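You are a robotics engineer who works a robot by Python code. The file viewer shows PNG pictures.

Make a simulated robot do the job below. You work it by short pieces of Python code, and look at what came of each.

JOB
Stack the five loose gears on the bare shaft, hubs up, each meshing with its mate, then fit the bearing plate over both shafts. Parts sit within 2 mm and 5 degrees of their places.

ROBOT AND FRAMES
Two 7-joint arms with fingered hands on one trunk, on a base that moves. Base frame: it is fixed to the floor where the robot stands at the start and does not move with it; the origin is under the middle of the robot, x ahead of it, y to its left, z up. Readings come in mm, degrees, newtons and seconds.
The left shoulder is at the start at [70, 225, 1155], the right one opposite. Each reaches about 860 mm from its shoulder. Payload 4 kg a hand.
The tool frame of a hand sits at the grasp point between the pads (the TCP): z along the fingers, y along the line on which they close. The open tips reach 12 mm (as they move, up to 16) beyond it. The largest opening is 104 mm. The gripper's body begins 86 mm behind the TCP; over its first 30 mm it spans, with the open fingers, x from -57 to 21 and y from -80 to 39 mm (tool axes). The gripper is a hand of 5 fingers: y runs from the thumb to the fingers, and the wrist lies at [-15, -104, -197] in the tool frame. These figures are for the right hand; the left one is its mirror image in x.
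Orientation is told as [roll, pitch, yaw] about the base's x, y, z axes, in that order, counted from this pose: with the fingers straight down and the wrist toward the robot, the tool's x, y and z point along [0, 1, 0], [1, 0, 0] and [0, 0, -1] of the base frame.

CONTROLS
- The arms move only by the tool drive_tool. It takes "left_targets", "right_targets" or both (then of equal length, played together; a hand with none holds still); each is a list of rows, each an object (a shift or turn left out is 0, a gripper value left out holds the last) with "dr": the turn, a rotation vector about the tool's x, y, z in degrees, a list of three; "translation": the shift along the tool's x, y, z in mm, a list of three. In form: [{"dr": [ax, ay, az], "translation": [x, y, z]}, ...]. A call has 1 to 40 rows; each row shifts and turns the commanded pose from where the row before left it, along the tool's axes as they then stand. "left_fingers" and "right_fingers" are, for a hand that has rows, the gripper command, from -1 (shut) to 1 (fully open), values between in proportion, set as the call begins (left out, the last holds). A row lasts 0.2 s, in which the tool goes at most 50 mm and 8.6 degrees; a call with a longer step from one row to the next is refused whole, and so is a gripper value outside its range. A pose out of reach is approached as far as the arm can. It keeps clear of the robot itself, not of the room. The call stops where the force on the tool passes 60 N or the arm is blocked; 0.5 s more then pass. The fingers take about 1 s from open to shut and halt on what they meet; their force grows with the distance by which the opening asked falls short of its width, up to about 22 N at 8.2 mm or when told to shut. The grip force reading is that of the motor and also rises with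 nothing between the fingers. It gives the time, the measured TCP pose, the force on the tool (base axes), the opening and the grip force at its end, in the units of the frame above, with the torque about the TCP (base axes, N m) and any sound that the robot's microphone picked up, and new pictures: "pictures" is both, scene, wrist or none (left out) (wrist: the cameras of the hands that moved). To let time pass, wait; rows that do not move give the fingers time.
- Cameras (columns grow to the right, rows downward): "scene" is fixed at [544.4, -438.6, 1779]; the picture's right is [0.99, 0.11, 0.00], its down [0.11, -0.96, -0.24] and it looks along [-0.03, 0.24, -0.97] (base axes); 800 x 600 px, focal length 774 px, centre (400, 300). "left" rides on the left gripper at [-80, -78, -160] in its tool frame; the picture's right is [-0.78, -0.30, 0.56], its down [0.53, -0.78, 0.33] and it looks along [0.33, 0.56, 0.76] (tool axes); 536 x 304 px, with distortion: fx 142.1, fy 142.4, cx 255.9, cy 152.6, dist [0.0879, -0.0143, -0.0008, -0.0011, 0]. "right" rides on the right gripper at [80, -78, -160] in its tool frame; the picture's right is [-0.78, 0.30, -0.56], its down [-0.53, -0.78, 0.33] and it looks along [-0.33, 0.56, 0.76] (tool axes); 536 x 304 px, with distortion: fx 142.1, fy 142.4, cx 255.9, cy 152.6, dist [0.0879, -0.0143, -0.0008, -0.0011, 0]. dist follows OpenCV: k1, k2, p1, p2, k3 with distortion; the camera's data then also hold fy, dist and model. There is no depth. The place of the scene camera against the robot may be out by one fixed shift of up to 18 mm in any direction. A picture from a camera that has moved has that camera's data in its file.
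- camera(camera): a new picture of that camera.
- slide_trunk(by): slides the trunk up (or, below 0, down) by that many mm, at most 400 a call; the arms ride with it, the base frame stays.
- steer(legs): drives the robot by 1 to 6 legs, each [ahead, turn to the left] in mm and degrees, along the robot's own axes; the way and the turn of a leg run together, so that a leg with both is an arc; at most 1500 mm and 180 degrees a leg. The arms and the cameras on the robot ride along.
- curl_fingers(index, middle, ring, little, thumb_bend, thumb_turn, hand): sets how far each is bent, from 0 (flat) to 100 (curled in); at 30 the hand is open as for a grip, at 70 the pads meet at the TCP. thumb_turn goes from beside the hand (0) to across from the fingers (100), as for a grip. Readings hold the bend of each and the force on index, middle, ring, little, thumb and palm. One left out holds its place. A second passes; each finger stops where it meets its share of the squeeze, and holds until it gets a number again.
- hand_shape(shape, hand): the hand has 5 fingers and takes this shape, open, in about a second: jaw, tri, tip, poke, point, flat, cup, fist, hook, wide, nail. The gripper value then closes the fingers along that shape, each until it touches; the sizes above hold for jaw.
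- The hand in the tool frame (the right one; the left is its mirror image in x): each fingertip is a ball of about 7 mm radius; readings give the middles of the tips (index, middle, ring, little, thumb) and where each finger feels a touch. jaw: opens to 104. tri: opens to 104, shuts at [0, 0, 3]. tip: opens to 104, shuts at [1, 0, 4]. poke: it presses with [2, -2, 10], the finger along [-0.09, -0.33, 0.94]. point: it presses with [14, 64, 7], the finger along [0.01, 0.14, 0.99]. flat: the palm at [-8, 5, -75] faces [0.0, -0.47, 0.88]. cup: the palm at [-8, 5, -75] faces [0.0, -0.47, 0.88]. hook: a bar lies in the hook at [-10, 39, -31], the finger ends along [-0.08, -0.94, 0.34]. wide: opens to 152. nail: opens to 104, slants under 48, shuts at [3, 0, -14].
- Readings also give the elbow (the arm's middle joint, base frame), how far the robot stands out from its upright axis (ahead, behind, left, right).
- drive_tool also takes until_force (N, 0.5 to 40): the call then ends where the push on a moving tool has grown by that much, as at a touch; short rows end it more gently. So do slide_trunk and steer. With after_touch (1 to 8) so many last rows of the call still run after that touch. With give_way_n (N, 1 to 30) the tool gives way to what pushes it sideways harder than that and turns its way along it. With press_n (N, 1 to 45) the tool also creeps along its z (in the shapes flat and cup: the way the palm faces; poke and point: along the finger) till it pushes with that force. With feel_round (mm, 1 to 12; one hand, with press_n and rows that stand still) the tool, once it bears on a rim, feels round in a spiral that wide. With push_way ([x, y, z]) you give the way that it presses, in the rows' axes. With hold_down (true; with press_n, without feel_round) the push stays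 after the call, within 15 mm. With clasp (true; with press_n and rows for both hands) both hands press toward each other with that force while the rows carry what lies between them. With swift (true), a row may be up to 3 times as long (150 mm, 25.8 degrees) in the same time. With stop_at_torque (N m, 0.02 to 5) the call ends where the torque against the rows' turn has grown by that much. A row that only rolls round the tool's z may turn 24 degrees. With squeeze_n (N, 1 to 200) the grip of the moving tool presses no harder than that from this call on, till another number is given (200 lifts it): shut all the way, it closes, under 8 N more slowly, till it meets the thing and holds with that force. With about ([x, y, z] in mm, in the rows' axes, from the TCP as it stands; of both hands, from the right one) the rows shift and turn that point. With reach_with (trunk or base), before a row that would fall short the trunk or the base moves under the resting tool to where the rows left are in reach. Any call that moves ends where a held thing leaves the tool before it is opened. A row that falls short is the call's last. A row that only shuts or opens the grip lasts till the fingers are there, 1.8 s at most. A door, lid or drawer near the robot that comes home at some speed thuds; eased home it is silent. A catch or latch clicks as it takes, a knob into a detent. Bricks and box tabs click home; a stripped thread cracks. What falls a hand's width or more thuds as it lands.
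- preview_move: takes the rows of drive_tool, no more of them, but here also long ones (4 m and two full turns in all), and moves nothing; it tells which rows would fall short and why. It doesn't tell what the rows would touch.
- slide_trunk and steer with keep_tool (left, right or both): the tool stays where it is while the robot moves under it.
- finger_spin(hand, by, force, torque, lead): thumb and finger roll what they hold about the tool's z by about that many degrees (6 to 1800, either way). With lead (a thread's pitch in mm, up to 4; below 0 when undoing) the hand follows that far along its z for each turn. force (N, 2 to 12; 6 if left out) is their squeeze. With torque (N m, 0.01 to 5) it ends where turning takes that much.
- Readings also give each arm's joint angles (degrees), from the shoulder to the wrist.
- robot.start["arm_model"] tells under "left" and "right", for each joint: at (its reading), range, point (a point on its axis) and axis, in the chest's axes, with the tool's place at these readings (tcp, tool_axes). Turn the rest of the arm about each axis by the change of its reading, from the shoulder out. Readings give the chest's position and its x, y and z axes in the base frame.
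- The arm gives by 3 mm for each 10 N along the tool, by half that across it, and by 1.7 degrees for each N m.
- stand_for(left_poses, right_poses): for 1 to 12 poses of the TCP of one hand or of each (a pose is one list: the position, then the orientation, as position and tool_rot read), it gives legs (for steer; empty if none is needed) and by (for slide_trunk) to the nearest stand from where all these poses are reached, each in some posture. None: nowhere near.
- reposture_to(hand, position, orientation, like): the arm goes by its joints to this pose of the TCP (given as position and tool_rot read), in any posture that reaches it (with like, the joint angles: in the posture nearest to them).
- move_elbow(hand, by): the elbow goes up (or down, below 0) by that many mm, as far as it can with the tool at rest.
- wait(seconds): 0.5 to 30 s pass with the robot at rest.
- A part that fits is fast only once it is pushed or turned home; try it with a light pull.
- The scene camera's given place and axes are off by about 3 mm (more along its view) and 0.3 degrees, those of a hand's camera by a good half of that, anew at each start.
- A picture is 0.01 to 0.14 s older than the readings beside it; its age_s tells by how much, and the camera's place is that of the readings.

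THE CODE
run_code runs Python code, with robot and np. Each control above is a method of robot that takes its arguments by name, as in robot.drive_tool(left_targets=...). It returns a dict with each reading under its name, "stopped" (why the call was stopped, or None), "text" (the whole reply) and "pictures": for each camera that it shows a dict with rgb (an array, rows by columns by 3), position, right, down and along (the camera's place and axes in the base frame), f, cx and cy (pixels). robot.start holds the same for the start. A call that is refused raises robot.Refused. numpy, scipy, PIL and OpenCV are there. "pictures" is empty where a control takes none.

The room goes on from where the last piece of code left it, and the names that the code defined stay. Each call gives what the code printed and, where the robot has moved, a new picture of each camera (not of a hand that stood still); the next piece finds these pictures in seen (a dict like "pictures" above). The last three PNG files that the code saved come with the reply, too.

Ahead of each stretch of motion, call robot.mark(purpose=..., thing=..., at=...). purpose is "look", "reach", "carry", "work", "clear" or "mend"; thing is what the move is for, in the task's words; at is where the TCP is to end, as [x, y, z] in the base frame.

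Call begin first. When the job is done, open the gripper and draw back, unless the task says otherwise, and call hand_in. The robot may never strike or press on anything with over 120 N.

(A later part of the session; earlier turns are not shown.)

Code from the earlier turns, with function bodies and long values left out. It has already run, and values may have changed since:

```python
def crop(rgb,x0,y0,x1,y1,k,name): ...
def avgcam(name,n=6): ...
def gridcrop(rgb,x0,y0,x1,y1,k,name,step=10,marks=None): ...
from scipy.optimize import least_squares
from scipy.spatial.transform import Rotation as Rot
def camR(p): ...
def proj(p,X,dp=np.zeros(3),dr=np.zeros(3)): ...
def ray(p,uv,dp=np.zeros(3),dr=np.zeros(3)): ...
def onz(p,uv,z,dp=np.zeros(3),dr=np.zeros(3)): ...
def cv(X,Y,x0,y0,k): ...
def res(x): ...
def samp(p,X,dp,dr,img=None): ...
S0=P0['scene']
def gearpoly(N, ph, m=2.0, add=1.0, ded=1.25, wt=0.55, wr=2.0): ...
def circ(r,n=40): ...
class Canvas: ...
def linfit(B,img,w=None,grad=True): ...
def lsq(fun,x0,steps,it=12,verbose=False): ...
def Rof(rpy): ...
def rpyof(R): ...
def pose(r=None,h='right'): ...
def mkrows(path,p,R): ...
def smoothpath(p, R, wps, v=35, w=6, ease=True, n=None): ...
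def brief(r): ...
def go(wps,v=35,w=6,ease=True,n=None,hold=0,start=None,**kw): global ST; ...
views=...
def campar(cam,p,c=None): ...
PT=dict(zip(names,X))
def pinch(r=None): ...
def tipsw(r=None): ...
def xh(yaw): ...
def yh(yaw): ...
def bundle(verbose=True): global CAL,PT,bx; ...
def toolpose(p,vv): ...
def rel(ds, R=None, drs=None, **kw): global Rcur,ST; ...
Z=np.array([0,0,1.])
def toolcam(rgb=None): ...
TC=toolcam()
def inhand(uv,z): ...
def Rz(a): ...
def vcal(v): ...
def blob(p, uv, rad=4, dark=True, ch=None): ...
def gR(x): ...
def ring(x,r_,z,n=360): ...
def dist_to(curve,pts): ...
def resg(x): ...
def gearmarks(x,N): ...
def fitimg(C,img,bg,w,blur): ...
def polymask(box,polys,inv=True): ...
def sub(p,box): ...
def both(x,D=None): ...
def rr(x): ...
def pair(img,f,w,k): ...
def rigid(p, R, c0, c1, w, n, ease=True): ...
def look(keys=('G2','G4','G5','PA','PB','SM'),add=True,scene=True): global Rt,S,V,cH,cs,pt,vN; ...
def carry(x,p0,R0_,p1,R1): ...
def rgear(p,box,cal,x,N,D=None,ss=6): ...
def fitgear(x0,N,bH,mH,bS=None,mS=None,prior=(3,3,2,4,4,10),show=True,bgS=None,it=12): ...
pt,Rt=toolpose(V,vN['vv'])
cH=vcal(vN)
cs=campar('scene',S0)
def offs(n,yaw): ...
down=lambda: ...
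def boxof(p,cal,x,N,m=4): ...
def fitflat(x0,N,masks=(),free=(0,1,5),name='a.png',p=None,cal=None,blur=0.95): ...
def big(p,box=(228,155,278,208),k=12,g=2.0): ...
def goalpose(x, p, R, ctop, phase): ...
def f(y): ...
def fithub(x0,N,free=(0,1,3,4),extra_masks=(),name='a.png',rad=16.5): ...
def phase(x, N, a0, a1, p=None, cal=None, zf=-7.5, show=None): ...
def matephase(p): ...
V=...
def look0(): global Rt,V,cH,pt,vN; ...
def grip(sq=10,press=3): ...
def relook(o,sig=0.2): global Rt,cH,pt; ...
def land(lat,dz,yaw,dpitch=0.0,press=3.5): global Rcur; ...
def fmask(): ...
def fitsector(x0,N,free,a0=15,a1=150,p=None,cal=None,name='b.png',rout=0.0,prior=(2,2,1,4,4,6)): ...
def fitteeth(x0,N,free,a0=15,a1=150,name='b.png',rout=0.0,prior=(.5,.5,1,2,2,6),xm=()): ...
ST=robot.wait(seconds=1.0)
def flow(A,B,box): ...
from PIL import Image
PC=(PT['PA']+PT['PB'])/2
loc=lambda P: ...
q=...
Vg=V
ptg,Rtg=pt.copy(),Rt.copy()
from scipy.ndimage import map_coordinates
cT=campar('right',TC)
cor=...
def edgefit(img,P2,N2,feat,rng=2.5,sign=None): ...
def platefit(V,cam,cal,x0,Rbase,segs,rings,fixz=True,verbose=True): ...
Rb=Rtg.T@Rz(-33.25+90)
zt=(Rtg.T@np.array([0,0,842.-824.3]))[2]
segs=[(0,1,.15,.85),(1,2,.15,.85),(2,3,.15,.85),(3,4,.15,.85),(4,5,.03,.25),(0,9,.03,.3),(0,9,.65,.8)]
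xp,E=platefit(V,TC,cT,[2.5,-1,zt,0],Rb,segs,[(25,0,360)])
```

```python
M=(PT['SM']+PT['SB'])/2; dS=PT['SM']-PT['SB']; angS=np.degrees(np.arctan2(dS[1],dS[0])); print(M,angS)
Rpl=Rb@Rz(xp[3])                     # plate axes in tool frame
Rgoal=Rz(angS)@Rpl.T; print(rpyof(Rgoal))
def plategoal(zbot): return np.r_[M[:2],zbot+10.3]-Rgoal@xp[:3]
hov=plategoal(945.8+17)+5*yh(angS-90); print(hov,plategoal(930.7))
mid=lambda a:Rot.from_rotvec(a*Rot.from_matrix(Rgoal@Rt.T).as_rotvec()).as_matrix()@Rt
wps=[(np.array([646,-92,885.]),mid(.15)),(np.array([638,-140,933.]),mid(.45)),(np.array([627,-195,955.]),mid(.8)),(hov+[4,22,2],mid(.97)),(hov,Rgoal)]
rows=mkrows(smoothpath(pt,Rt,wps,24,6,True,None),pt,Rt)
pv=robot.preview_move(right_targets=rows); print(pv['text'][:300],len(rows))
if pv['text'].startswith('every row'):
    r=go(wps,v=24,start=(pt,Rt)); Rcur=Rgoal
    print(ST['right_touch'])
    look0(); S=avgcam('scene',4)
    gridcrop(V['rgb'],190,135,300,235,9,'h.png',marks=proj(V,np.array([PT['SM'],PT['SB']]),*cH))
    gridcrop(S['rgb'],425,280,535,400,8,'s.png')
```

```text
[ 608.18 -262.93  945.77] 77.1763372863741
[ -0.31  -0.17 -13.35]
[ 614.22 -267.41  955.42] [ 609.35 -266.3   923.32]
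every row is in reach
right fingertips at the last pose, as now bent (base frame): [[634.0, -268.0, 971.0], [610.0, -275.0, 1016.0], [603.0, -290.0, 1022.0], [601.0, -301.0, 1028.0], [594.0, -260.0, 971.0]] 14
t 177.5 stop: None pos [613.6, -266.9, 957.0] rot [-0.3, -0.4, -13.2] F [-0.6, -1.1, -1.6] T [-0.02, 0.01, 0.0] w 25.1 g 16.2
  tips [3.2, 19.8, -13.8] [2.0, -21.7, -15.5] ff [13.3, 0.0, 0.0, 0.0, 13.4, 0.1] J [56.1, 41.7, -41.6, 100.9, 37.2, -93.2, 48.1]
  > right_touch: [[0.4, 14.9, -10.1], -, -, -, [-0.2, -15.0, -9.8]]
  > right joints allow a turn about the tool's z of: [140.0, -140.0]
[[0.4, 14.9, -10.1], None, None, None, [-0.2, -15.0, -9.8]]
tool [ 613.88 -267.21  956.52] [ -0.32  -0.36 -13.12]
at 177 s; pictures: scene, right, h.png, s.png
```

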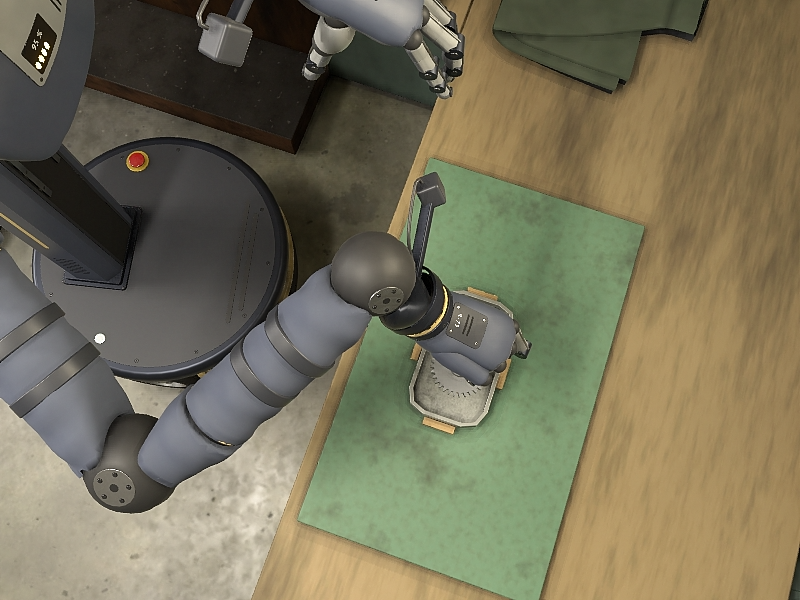

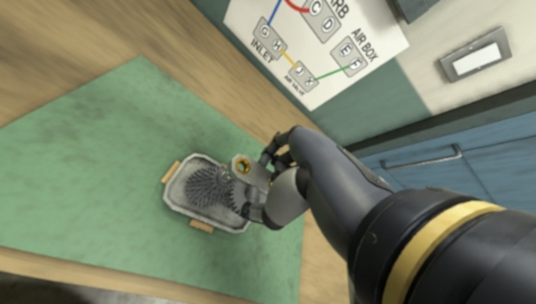

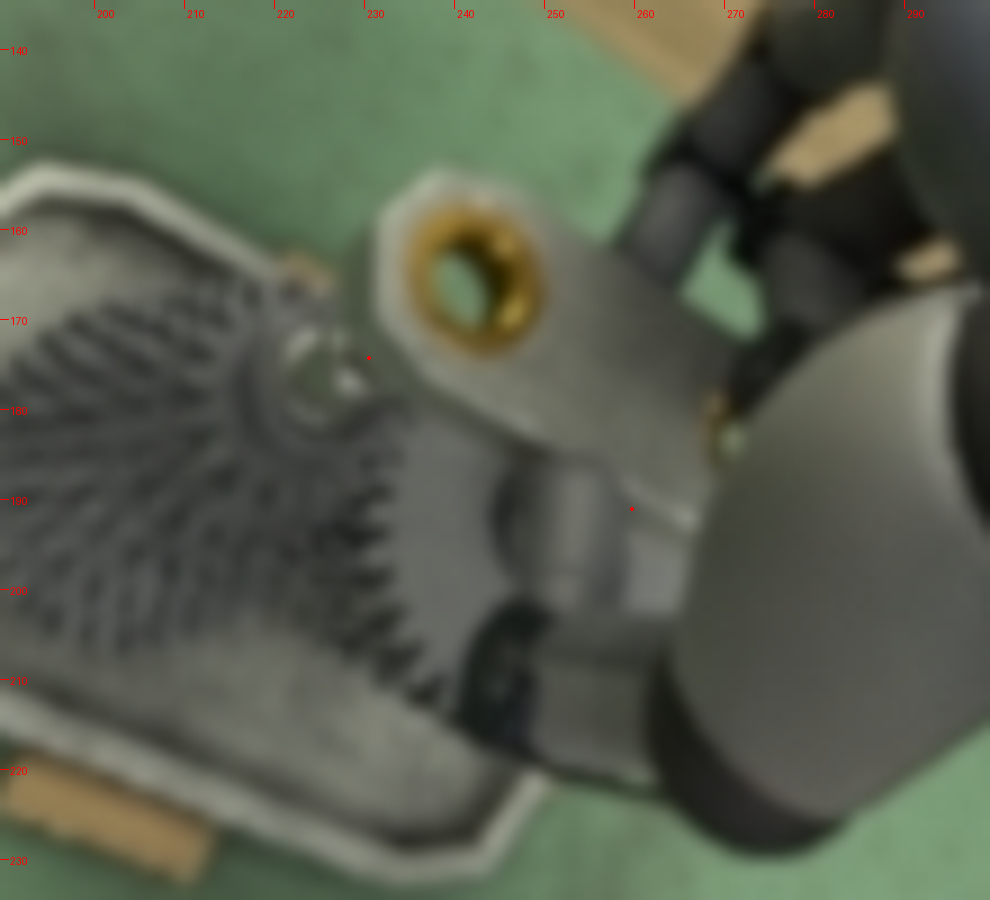

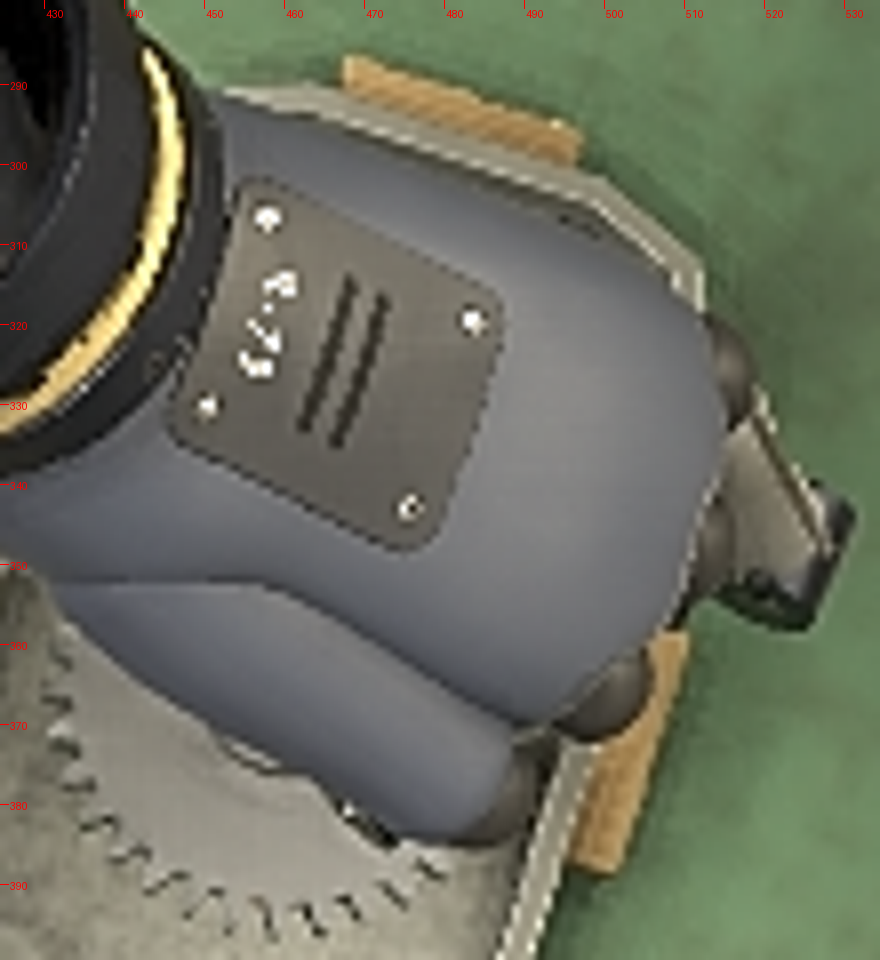

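```python
Vh=V; cHh=cH; pth,Rth=pt.copy(),Rt.copy()
for i,v in enumerate(views):
    if v['cam']=='right': print(i,np.round(v['p']['position']),list(v['o'].keys()))
print(V['position'])
def ring(c,r,z,n=40): 
    t=np.linspace(0,2*np.pi,n,endpoint=False); return np.c_[c[0]+r*np.cos(t),c[1]+r*np.sin(t),np.full(n,z)]
mk=np.r_[ring(PT['SM'],11,930.7,24),ring(PT['SM'],4,945.8,10),ring(PT['SB'],35,923.7,60),ring(PT['SB'],13,930.7,24)]
im=V['rgb'].astype(float); im=np.clip((im-40)*2.6,0,255).astype(np.uint8)
gridcrop(im,205,150,275,220,14,'h.png',marks=proj(V,mk,*cH))
```

```text
2 [ 242. -396. 1342.] ['G1', 'G2', 'G3', 'G4', 'G5', 'PA', 'PB', 'SM', 'SB']
3 [ 454. -150. 1137.] ['G1', 'G2', 'G4', 'PA', 'PB', 'SM']
4 [ 474. -116. 1048.] ['G1', 'G4', 'PA', 'PB', 'G2', 'G3', 'G5', 'SM', 'SB']
5 [ 474. -117. 1020.] ['G2', 'G4', 'PA', 'PB', 'G3', 'G5', 'SM', 'SB', 'G1']
6 [ 535. -260. 1146.] ['G2', 'G4', 'G5', 'PA', 'PB', 'SM']
7 [ 501. -248. 1126.] ['G2', 'G4', 'G5', 'PA', 'PB', 'SM']
8 [ 511. -243. 1092.] ['G2', 'G4', 'G5', 'PA', 'PB', 'SM']
9 [ 510. -248. 1039.] ['G2', 'G4', 'PA', 'PB', 'SM', 'SB']
[ 555.6 -170.8 1115.1]
at 177 s; pictures: h.png
```

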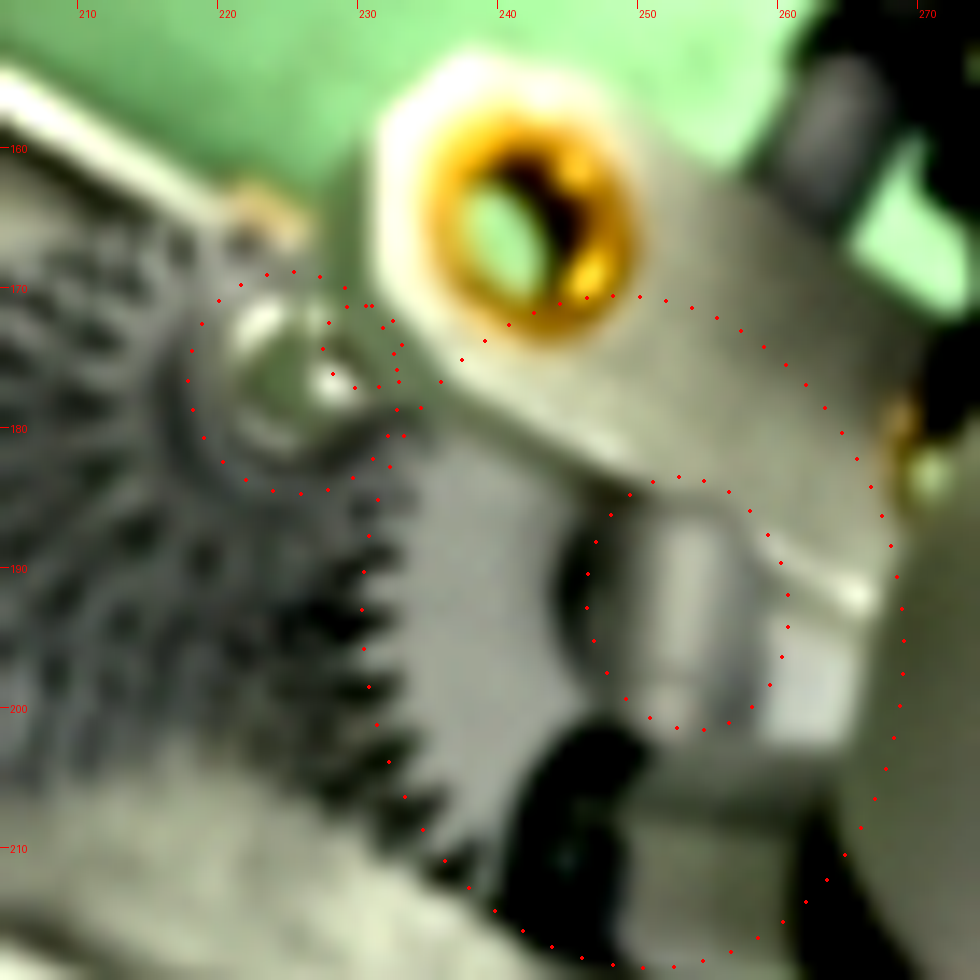

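```python
from scipy.ndimage import gaussian_filter
def ortho(p,cal,c,z,r=12,st=1.):
    g=np.arange(-r,r+.01,st); X,Y=np.meshgrid(g,g); P=np.c_[c[0]+X.ravel(),c[1]+Y.ravel(),np.full(X.size,z)]
    uv=proj(p,P,*cal)
    if 'g_' not in p: p['g_']=p['rgb'][...,0].astype(float)
    v=map_coordinates(p['g_'],[uv[:,1],uv[:,0]],order=1,mode='nearest').reshape(X.shape)
    v=gaussian_filter(v,1.2)-gaussian_filter(v,6); v=v[2:-2,2:-2]; v=v-v.mean(); return (v/np.linalg.norm(v)).ravel()
# features seen in the present picture
fpx={'r1':(194,154),'r2':(204,155),'r3':(234,231),'r4':(243,230),'c1':(211,231),'c2':(190,224),'r5':(165,192),'r6':(168,201),'c3':(163,181),'c4':(178,162),'m1':(142,56)}
refs=[views[i] for i in (6,7,8)]
feat={}
for k,uv in fpx.items():
    best=None
    for z in np.arange(825,885,1.):
        c=onz(Vh,uv,z,*cHh); ps=[ortho(v['p'],vcal(v),c,z) for v in refs]+[ortho(S0,cs,c,z)]
        sc=np.mean([ps[i]@ps[j] for i in range(4) for j in range(i)])
        if best is None or sc>best[0]: best=(sc,z,c,np.mean(ps[:3],0),[round(float(ps[i]@ortho(Vh,cHh,c,z)),2) for i in range(4)])
    feat[k]=best; print(k,round(best[0],2),best[2],best[4])
```

```text
r1 0.92 [ 663.53 -199.76  852.  ] [0.84, 0.8, 0.81, 0.62]
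r2 0.68 [ 667.43 -216.41  853.  ] [0.91, 0.49, 0.54, 0.89]
r3 0.97 [ 549.66 -306.84  848.  ] [0.94, 0.91, 0.93, 0.91]
r4 0.96 [ 552.67 -324.5   849.  ] [0.85, 0.84, 0.86, 0.76]
c1 0.95 [ 546.46 -267.5   841.  ] [0.96, 0.97, 0.96, 0.91]
c2 0.96 [ 553.62 -231.38  840.  ] [0.98, 0.98, 0.98, 0.94]
r5 0.94 [ 592.26 -180.75  849.  ] [0.87, 0.92, 0.9, 0.8]
r6 0.91 [ 580.39 -188.86  852.  ] [0.86, 0.89, 0.88, 0.77]
c3 0.91 [ 608.98 -172.55  840.  ] [0.56, 0.46, 0.44, 0.61]
c4 0.83 [ 643.48 -181.33  845.  ] [0.72, 0.58, 0.58, 0.7]
m1 0.84 [832.18 -61.83 831.  ] [0.95, 0.95, 0.94, 0.79]
at 177 s; pictures: none, as the robot has not moved
```

```python
fz={'r1':850.5,'r3':850.5,'r4':850.5,'r5':850.5,'r6':850.5,'c1':840.5,'c2':840.5,'c3':840.5,'c4':840.5,'m1':831.5}
def shiftof(a,p,cal,c,z):
    f=lambda d:-(a@ortho(p,cal,c+np.r_[d,0],z))
    from scipy.optimize import minimize
    s=minimize(f,[0,0],method='Nelder-Mead',options=dict(initial_simplex=[[0,0],[1,0],[0,1]],xatol=.02,fatol=1e-5)); return s.x,-s.fun
for label,rf in (('hand',[(v['p'],vcal(v)) for v in refs]),('scene',[(S0,cs)])):
    X3=[];U=[]
    for k,z in fz.items():
        c=onz(Vh,fpx[k],z,*cHh); a=np.mean([ortho(p,cal,c,z) for p,cal in rf],0); a/=np.linalg.norm(a)
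        d,sc=shiftof(a,Vh,cHh,c,z); print(k,d.round(2),round(sc,2),end='; ')
        if sc>0.8: X3.append(c); U.append(proj(Vh,c+np.r_[d,0],*cHh)[0])
    X3=np.array(X3);U=np.array(U)
    def res(vv):
        dp,dr=campar('right',Vh); uv=proj(Vh,X3,dp+vv[:3],dr+vv[3:]); pm,Rm=pose(Vh['st']); a,B=toolpose(Vh,vv)
        return np.r_[(uv-U).ravel()/.3,vv[:3]/.9,vv[3:]/.15,(a-pm)/.9,Rot.from_matrix(B@Rm.T).as_rotvec(degrees=True)/.15]
    s_=least_squares(res,np.zeros(6),loss='soft_l1',f_scale=1.5); a,B=toolpose(Vh,s_.x)
    print('\n',label,a,rpyof(B),'rms',np.std(s_.fun[:2*len(X3)])*.3)
    if label=='hand': pt,Rt=a,B; vvh=s_.x
print('reading',pth,rpyof(Rth))
xh_,E=platefit(Vh,TC,cT,xp,Rb,[(0,1,.15,.85),(1,2,.15,.85),(2,3,.15,.85),(3,4,.15,.85),(0,9,.03,.3),(0,9,.65,.8)],[(25,0,360)])
cal=(campar('right',Vh)[0]+vvh[:3],campar('right',Vh)[1]+vvh[3:])
gridcrop(im,205,150,275,220,14,'h.png',marks=np.r_[proj(Vh,np.r_[ring(PT['SM'],8,930.7,24),ring(PT['SM'],4,945.8,10),ring(PT['SB'],35,923.7,60)],*cal),E])
```

```text
r1 [0.72 0.78] 0.98; r3 [0.66 2.04] 0.94; r4 [0.62 0.95] 0.89; r5 [-0.32  0.2 ] 0.91; r6 [-0.64  0.29] 0.96; c1 [-0.07  0.77] 0.99; c2 [-0.05  0.6 ] 1.0; c3 [-0.19 -1.59] 0.6; c4 [ 0.52 -2.48] 0.66; m1 [0.36 0.82] 0.96; 
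 hand [ 613.84 -267.67  956.85] [ -0.4   -0.34 -13.16] rms 0.2704661111137125
r1 [0.86 1.92] 0.93; r3 [0.43 2.01] 0.93; r4 [0.65 1.37] 0.81; r5 [-0.12  0.63] 0.8; r6 [-0.06  0.6 ] 0.86; c1 [0.32 1.15] 0.94; c2 [0.24 1.17] 0.97; c3 [ 0.32 -0.55] 0.65; c4 [-0.02  0.06] 0.81; m1 [-0.66  0.44] 0.79; 
 scene [ 613.65 -267.92  957.2 ] [ -0.39  -0.35 -13.16] rms 0.26913422777326107
reading [ 613.88 -267.21  956.52] [ -0.32  -0.36 -13.12]
x [  2.99  -1.82 -17.7    0.75] ring r 9.73 grow 0.43 rms 0.22 A [ 27.99  -2.14 -17.84] B [-22.    -1.49 -17.56]
at 177 s; pictures: h.png
```

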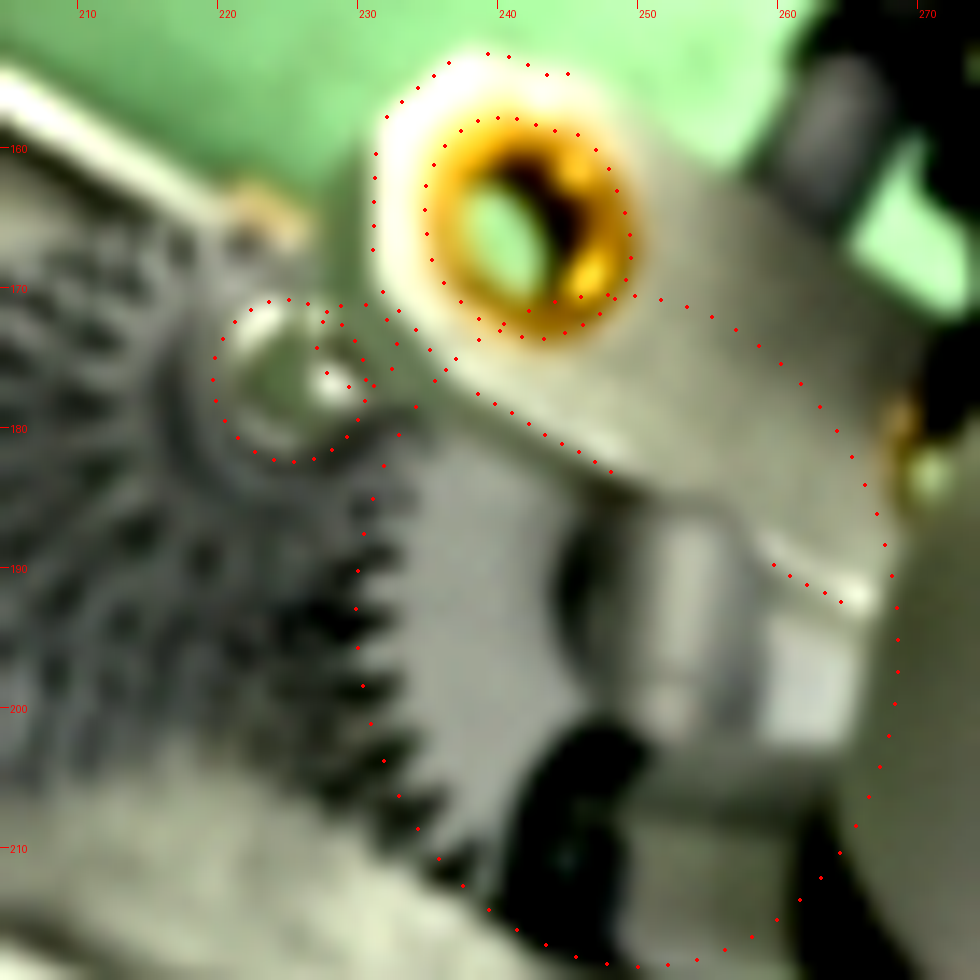

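```python
xp=np.array([2.95,-1.83,-17.7,0.62]); Rpl=Rb@Rz(xp[3]); Rgoal=Rz(angS)@Rpl.T
g1=plategoal(948.3)+[-0.1,-0.3,0]
w=Rot.from_matrix(Rgoal@Rt.T).as_rotvec(degrees=True); d=g1-pt; print(d,w)
lat=np.r_[d[:2],0]
steps=[0.45*lat+0.25*d[2]*Z,0.4*lat+0.4*d[2]*Z,0.15*lat+0.35*d[2]*Z]+[-1.5*Z]*4+[-2*Z]*5+[-1*Z]*4
drs=[w*.5,w*.5]+[0*Z]*(len(steps)-2)
Rcur=Rt
r=rel(steps,drs=drs,until_force=4); Rcur=Rgoal
print(ST['right_touch'])
look0(); print('plate bottom about',pt[2]+7.4)
gridcrop(V['rgb'],205,135,295,225,11,'h.png',marks=proj(V,np.r_[ring(PT['SM'],4,945.8,10)],*cH))
```

```text
[ -4.64   1.04 -15.93] [ 0.12  0.14 -0.28]
t 179.7 stop: stopped in row 8 (right hand): the force on the tool changed by as much as was asked; the commanded pose now lies on the row's line, as far along as the tool got pos [609.3, -265.8, 936.5] rot [-0.3, -0.4, -13.2] F [-0.4, 0.7, -1.7] T [0.0, -0.01, -0.01] w 24.5 g 16.2
  tips [2.1, 19.1, -13.7] [2.8, -21.0, -13.9] ff [13.3, 0.0, 0.0, 0.1, 13.7, 0.0] J [53.4, 42.2, -42.0, 101.8, 35.9, -91.4, 49.0]
  > right_touch: [[-1.1, 14.8, -10.0], -, -, -, [2.3, -15.6, -11.4]]
  > right joints allow a turn about the tool's z of: [150.0, -150.0]
  > stopped in row 8 (right hand): the force on the tool changed by as much as was asked; the commanded pose now lies on the row's line, as far along as the tool got
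[[-1.1, 14.8, -10.0], None, None, None, [2.3, -15.6, -11.4]]
tool [ 609.66 -266.12  936.45] [ -0.33  -0.32 -13.15]
plate bottom about 943.8515378731167
at 180 s; pictures: scene, right, h.png
```

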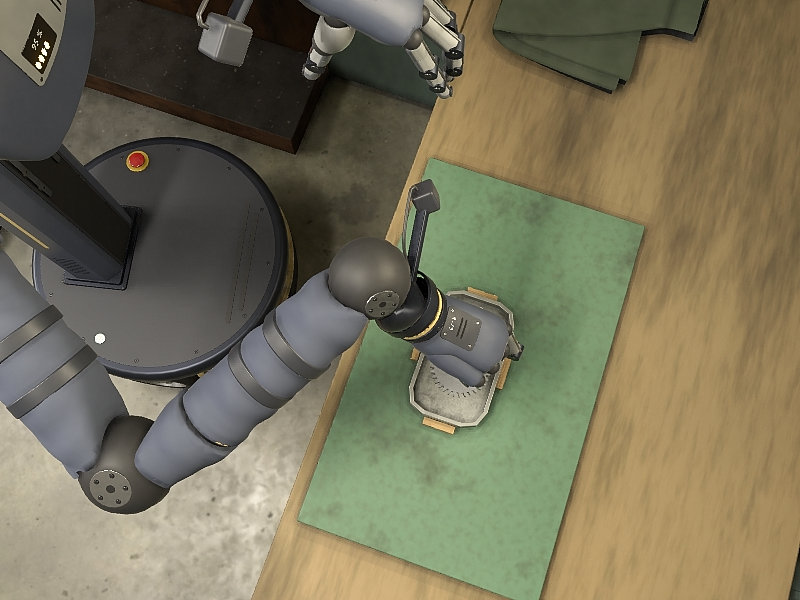

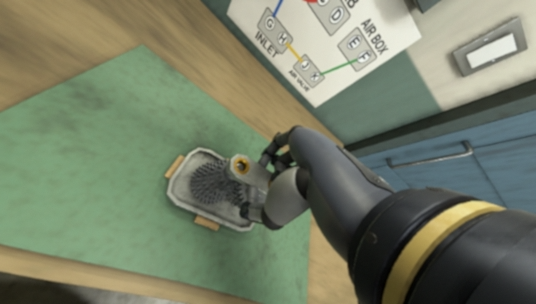

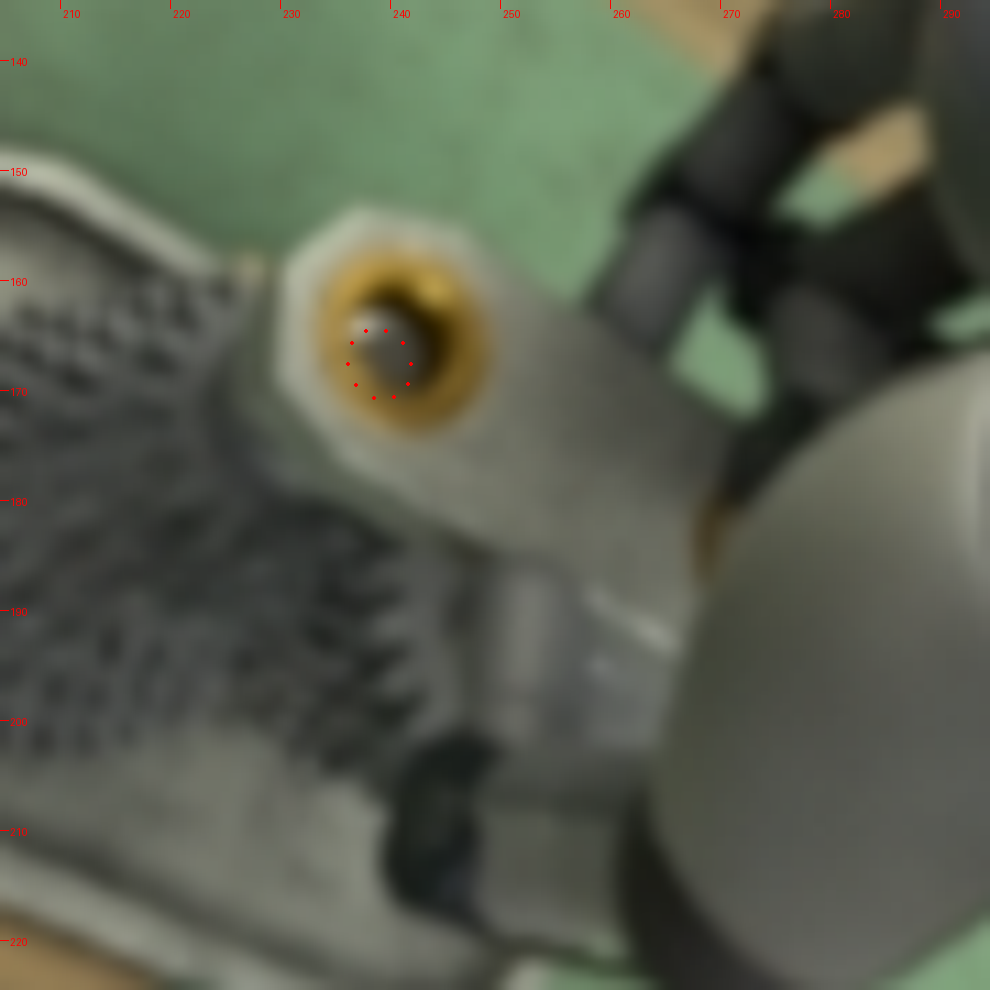

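```python
def refine(V):
    global pt,Rt,cH
    X3=[];U=[]
    for k,z in fz.items():
        if k in('c3','c4'): continue
        c=onz(Vh,fpx[k],z,*cHh); a=np.mean([ortho(v['p'],vcal(v),c,z) for v in refs],0); a/=np.linalg.norm(a)
        d,sc=shiftof(a,V,cH,c,z)
        if sc>0.85 and np.linalg.norm(d)<4: X3.append(c); U.append(proj(V,c+np.r_[d,0],*cH)[0])
    X3=np.array(X3);U=np.array(U); dp,dr=campar('right',V)
    def res(vv):
        uv=proj(V,X3,dp+vv[:3],dr+vv[3:]); pm,Rm=pose(V['st']); a,B=toolpose(V,vv)
        return np.r_[(uv-U).ravel()/.3,vv[:3]/.9,vv[3:]/.15,(a-pm)/.9,Rot.from_matrix(B@Rm.T).as_rotvec(degrees=True)/.15]
    s_=least_squares(res,np.zeros(6),loss='soft_l1',f_scale=1.5); pt,Rt=toolpose(V,s_.x); cH=(dp+s_.x[:3],dr+s_.x[3:])
    print(len(X3),'refined',pt,rpyof(Rt))
refine(V)
sg=[(0,1,.15,.85),(1,2,.15,.85),(2,3,.15,.85),(3,4,.15,.85),(0,9,.03,.3),(0,9,.65,.8)]
for dz in (0,-1,-2):
    x2,E=platefit(V,TC,cT,xp+[0,0,dz,0],Rb,sg,[(25,0,360)])
    R2=Rt@Rb@Rz(x2[3]); c2=pt+Rt@x2[:3]
    print('  A-SM',c2+25*R2[:,0]-PT['SM'],'B-SB',c2-25*R2[:,0]-PT['SB'])
a=Image.fromarray(Vh['rgb'][140:215,220:290]).resize((700,750),Image.BICUBIC); b=Image.fromarray(V['rgb'][140:215,220:290]).resize((700,750),Image.BICUBIC)
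Image.fromarray(np.hstack([np.array(a),np.array(b)])).save('cmp.png')
gridcrop(V['rgb'],220,140,290,205,13,'h.png',marks=E)
print(ST['text'])
```

```text
8 refined [ 609.58 -266.44  936.57] [ -0.42  -0.27 -13.16]
x [  4.34  -2.82 -17.7   -0.06] ring r 9.76 grow 0.37 rms 0.19 A [ 29.34  -2.8  -17.83] B [-20.66  -2.85 -17.57]
  A-SM [-0.24  1.52  8.38] B-SB [-0.59  1.51  8.54]
x [  4.7   -3.36 -18.7   -0.07] ring r 9.69 grow 0.27 rms 0.19 A [ 29.7   -3.33 -18.83] B [-20.3   -3.39 -18.57]
  A-SM [-0.68  2.    9.37] B-SB [-1.04  1.99  9.54]
x [  5.06  -3.9  -19.7   -0.07] ring r 9.62 grow 0.16 rms 0.19 A [ 30.06  -3.87 -19.83] B [-19.94  -3.93 -19.57]
  A-SM [-1.12  2.48 10.37] B-SB [-1.48  2.47 10.53]
time: 179.7
left_position: [493.6, -84.9, 1182.4]
left_tool_rot: [0.0, 0.0, 0.1]
left_force: [-0.2, 0.4, -0.6]
left_wrist_torque: [0.02, -0.01, -0.02]
left_width: 103.6
left_grasp_force: 0.0
left_shape: jaw
left_bend: [30.0, 30.0, 30.0, 30.0, 30.0, 97.0]
left_finger forces: [0.0, 0.1, 0.1, 0.0, 0.0, 0.1]
left_fingertips: [[-5.7, 57.7, 3.5], [11.1, 59.1, 3.2], [27.9, 59.3, 0.2], [43.4, 57.4, -19.1], [0.0, -58.7, 1.9]]
left_joint angles: [102.8, -0.3, -62.6, 87.7, 62.2, -113.9, 76.0]
left_elbow: [391.1, 205.3, 1234.9]
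right_position: [609.3, -265.8, 936.5]
right_tool_rot: [-0.3, -0.4, -13.2]
right_force: [-0.4, 0.7, -1.7]
right_wrist_torque: [0.0, -0.01, -0.01]
right_width: 24.5
right_grasp_force: 16.2
right_shape: nail
right_bend: [71.0, 100.0, 100.0, 100.0, 50.0, 100.0]
right_finger forces: [13.3, 0.0, 0.0, 0.1, 13.7, 0.0]
right_fingertips: [[2.1, 19.1, -13.7], [-8.8, -2.0, -59.0], [-25.2, -3.5, -64.4], [-37.1, -5.7, -71.3], [2.8, -21.0, -13.9]]
right_touch: [[-1.1, 14.8, -10.0], -, -, -, [2.3, -15.6, -11.4]]
right_joint angles: [53.4, 42.2, -42.0, 101.8, 35.9, -91.4, 49.0]
right_elbow: [281.7, -436.8, 1011.9]
right joints allow a turn about the tool's z of: [150.0, -150.0]
trunk travel left (down, up): [-648.0, 292.0]
robot x, y, heading: [3.6, 2.3, 0.2]
stands out: [672.0, 270.0, 308.0, 518.0]
chest position: [-0.1, -0.3, 1151.6]
chest axes: [[1.0, 0.0, 0.0], [0.0, 1.0, 0.0001], [0.0, -0.0001, 1.0]]
stopped in row 8 (right hand): the force on the tool changed by as much as was asked; the commanded pose now lies on the row's line, as far along as the tool got
at 180 s; pictures: cmp.png, h.png
```

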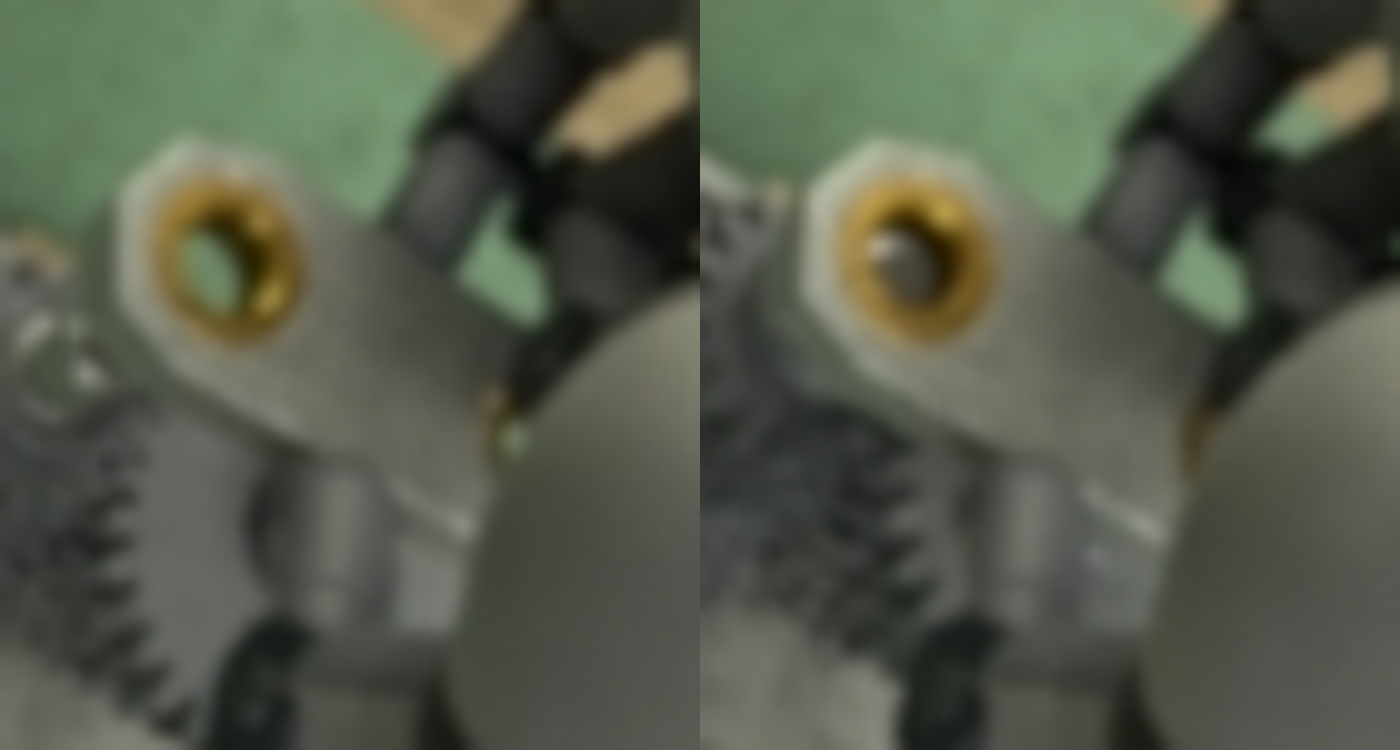

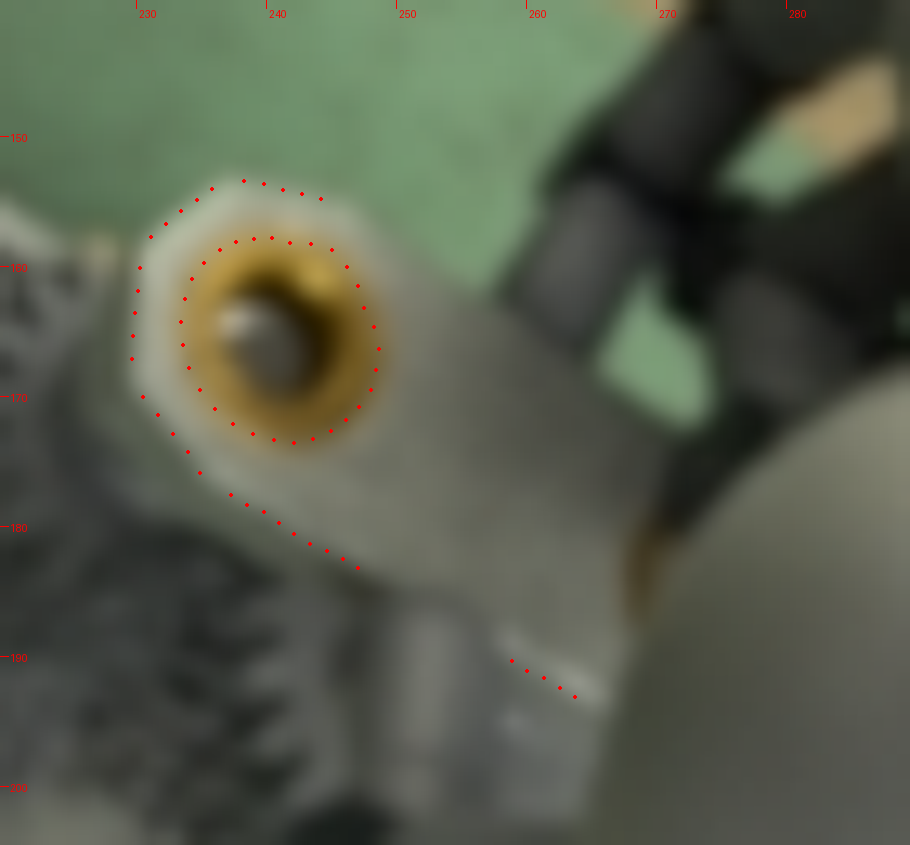

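```python
F=[];T=[]
for i in range(12):
    q=robot.camera(camera='right'); F.append(q['right_force']);T.append(q['right_wrist_torque'])
print(np.mean(F,0),np.std(F,0),np.mean(T,0),q['time'],q['right_fingertips'],q['right_touch'])
V=dict(V); V['rgb']=avgcam('right',8)['rgb']
# photometric change of the plate between hover and now, 6 dof, in the tool frame
def pts_top():
    g=np.array([(x,y) for x in np.arange(-22,42,.7) for y in np.arange(-17,17,.7)])
    inside=(np.abs(g[:,1])<16.5)&((g[:,0]<25)|(np.hypot(g[:,0]-25,g[:,1])<16.5))
    return np.c_[g[inside],np.zeros(inside.sum())]
def Wp(y,P): 
    R=Rb@Rz(xp[3])@Rot.from_rotvec(y[3:],degrees=True).as_matrix(); piv=np.array([-2.9,0,-7.7])
    return xp[:3]+(Rb@Rz(xp[3]))@(piv+y[:3])+(P-piv)@R.T
def edges(V,y):
    im=V['rgb'].astype(float); org=(im[...,0]-im[...,2])/(im.mean(-1)+20)
    pts=[];nor=[];kind=[]
    for (i,j,a,b) in [(0,1,.15,.85),(1,2,.15,.85),(2,3,.15,.85),(3,4,.15,.85),(0,9,.03,.3),(0,9,.62,.82),(4,5,.55,.66)]:
        for u in np.linspace(a,b,max(3,int(np.linalg.norm(cor[i]-cor[j])*(b-a)/1.5))):
            d=cor[j]-cor[i]; n=np.array([-d[1],d[0]])/np.linalg.norm(d); p=cor[i]+u*d
            if n@p<0:n=-n
            pts.append([*p,0]);nor.append([*n,0]);kind.append(2 if i==4 else 0)
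    for c,ts in ((25,np.arange(0,360,12)),(-25,np.arange(-15,40,10))):
        for t in np.radians(ts):
            n=np.array([np.cos(t),np.sin(t),0]); pts.append(np.array([c,0,0.6])+9.75*n);nor.append(n);kind.append(1)
    pts=np.array(pts);nor=np.array(nor);kind=np.array(kind); tan=np.cross(Z,nor)
    P2=proj(TC,Wp(y,pts),*cT); T2=proj(TC,Wp(y,pts+.2*tan),*cT)-P2; N2=np.c_[T2[:,1],-T2[:,0]]; N2/=np.linalg.norm(N2,axis=1)[:,None]
    N2*=np.sign(((proj(TC,Wp(y,pts+nor),*cT)-P2)*N2).sum(1))[:,None]
    E=P2.copy()
    for k,f in ((0,im[...,0]),(1,org),(2,-im[...,1])): E[kind==k]=edgefit(im,P2[kind==k],N2[kind==k],f,2.2)
    return pts,N2,E,P2
def fit6(V,y0=np.zeros(6),pz=0.0):
    p0,N0,E0,P0=edges(Vh,np.zeros(6)); b=((E0-P0)*N0).sum(1); y=y0.copy()
    for it in range(4):
        p1,N1,E1,_=edges(V,y)
        res=lambda y:np.r_[(((E1-proj(TC,Wp(y,p1),*cT))*N1).sum(1)-b)/.2,(y[:3]-[0,0,pz])/[1.5,.7,1.0],y[3:]/[5,6,3]]
        s=least_squares(res,y,loss='soft_l1'); y=s.x
    print('y',y,'sd',np.sqrt(np.diag(np.linalg.inv(s.jac.T@s.jac))))
    for nm,c,Sx in (('A',25,PT['SM']),('B',-25,PT['SB'])):
        print(nm,'top',pt+Rt@Wp(y,np.array([[c,0,0.]]))[0]-Sx,'bottom',pt+Rt@Wp(y,np.array([[c,0,-10.3]]))[0]-Sx)
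    return y,E1
y6,E=fit6(V)
gridcrop(V['rgb'],220,140,290,205,13,'h.png',marks=E)
```

```text
Traceback (most recent call last):
  File "code100", line 3, in <module>
    q=robot.camera(camera='right'); F.append(q['right_force']);T.append(q['right_wrist_torque'])
                                             ~^^^^^^^^^^^^^^^
KeyError: 'right_force'
at 180 s; pictures: none, as the robot has not moved
```

```python
V=dict(V); V['rgb']=avgcam('right',8)['rgb']
def Wp(y,P): 
    R=Rb@Rz(xp[3])@Rot.from_rotvec(y[3:],degrees=True).as_matrix(); piv=np.array([-2.9,0,-7.7])
    return xp[:3]+(Rb@Rz(xp[3]))@(piv+y[:3])+(P-piv)@R.T
def edges(V,y):
    im=V['rgb'].astype(float); org=(im[...,0]-im[...,2])/(im.mean(-1)+20)
    pts=[];nor=[];kind=[]
    for (i,j,a,b) in [(0,1,.15,.85),(1,2,.15,.85),(2,3,.15,.85),(3,4,.15,.85),(0,9,.03,.3),(0,9,.62,.82),(4,5,.55,.66)]:
        for u in np.linspace(a,b,max(3,int(np.linalg.norm(cor[i]-cor[j])*(b-a)/1.5))):
            d=cor[j]-cor[i]; n=np.array([-d[1],d[0]])/np.linalg.norm(d); p=cor[i]+u*d
            if n@p<0:n=-n
            pts.append([*p,0]);nor.append([*n,0]);kind.append(2 if i==4 else 0)
    for c,ts in ((25,np.arange(0,360,12)),(-25,np.arange(-15,40,10))):
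        for t in np.radians(ts):
            n=np.array([np.cos(t),np.sin(t),0]); pts.append(np.array([c,0,0.6])+9.75*n);nor.append(n);kind.append(1)
    pts=np.array(pts);nor=np.array(nor);kind=np.array(kind); tan=np.cross(Z,nor)
    P2=proj(TC,Wp(y,pts),*cT); T2=proj(TC,Wp(y,pts+.2*tan),*cT)-P2; N2=np.c_[T2[:,1],-T2[:,0]]; N2/=np.linalg.norm(N2,axis=1)[:,None]
    N2*=np.sign(((proj(TC,Wp(y,pts+nor),*cT)-P2)*N2).sum(1))[:,None]
    E=P2.copy()
    for k,f in ((0,im[...,0]),(1,org),(2,-im[...,1])): E[kind==k]=edgefit(im,P2[kind==k],N2[kind==k],f,2.2)
    return pts,N2,E,P2
def fit6(V,y0=np.zeros(6),pz=0.0):
    p0,N0,E0,P0=edges(Vh,np.zeros(6)); b=((E0-P0)*N0).sum(1); y=y0.copy()
    for it in range(4):
        p1,N1,E1,_=edges(V,y)
        res=lambda y:np.r_[(((E1-proj(TC,Wp(y,p1),*cT))*N1).sum(1)-b)/.2,(y[:3]-[0,0,pz])/[1.5,.7,1.0],y[3:]/[5,6,3]]
        s=least_squares(res,y,loss='soft_l1'); y=s.x
    print('y',y,'sd',np.sqrt(np.diag(np.linalg.inv(s.jac.T@s.jac))))
    for nm,c,Sx in (('A',25,PT['SM']),('B',-25,PT['SB'])):
        print(nm,'top',pt+Rt@Wp(y,np.array([[c,0,0.]]))[0]-Sx,'bottom',pt+Rt@Wp(y,np.array([[c,0,-10.3]]))[0]-Sx)
    return y,E1
y6,E=fit6(V)
gridcrop(V['rgb'],220,140,290,205,13,'h.png',marks=E)
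```

```text
y [-0.06  0.85  0.44 -1.42  5.12 -3.14] sd [0.29 0.34 0.47 0.7  0.75 0.43]
A top [0.76 0.35 6.33] bottom [ 0.79 -0.63 -3.92]
B top [-1.69  1.09 10.91] bottom [-1.65  0.11  0.66]
at 180 s; pictures: h.png
```

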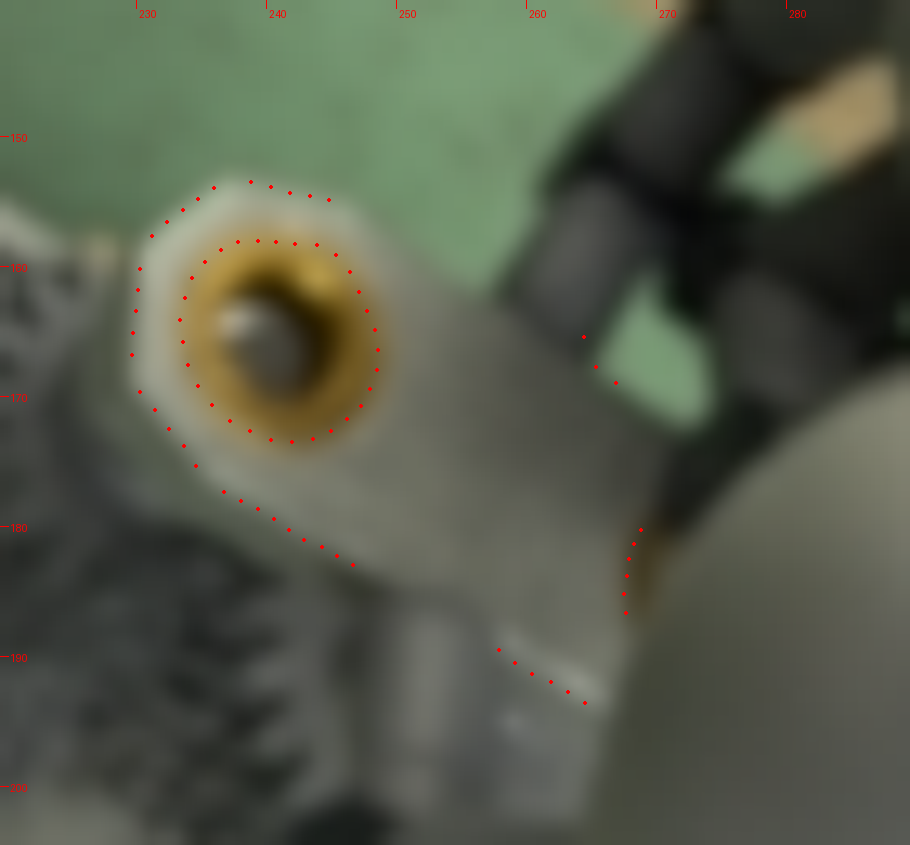

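```python
Sh=S; S=avgcam('scene',8)
def outline(y,p,R):
    P=np.vstack([np.linspace(np.r_[cor[i],0],np.r_[cor[(i+1)%10],0],5) for i in range(10)]); return p+Wp(y,P)@R.T
gridcrop(S['rgb'],440,350,500,400,14,'s.png',marks=proj(S,outline(y6,pt,Rt),*cs))
gridcrop(S['rgb'],440,350,500,400,14,'s0.png')
gridcrop(Sh['rgb'],440,350,500,400,14,'s1.png',marks=proj(S,outline(np.zeros(6),np.array([613.75,-267.8,957]),Rof([-0.4,-.34,-13.16])),*cs))
```

```text
at 180 s; pictures: s.png, s0.png, s1.png
```

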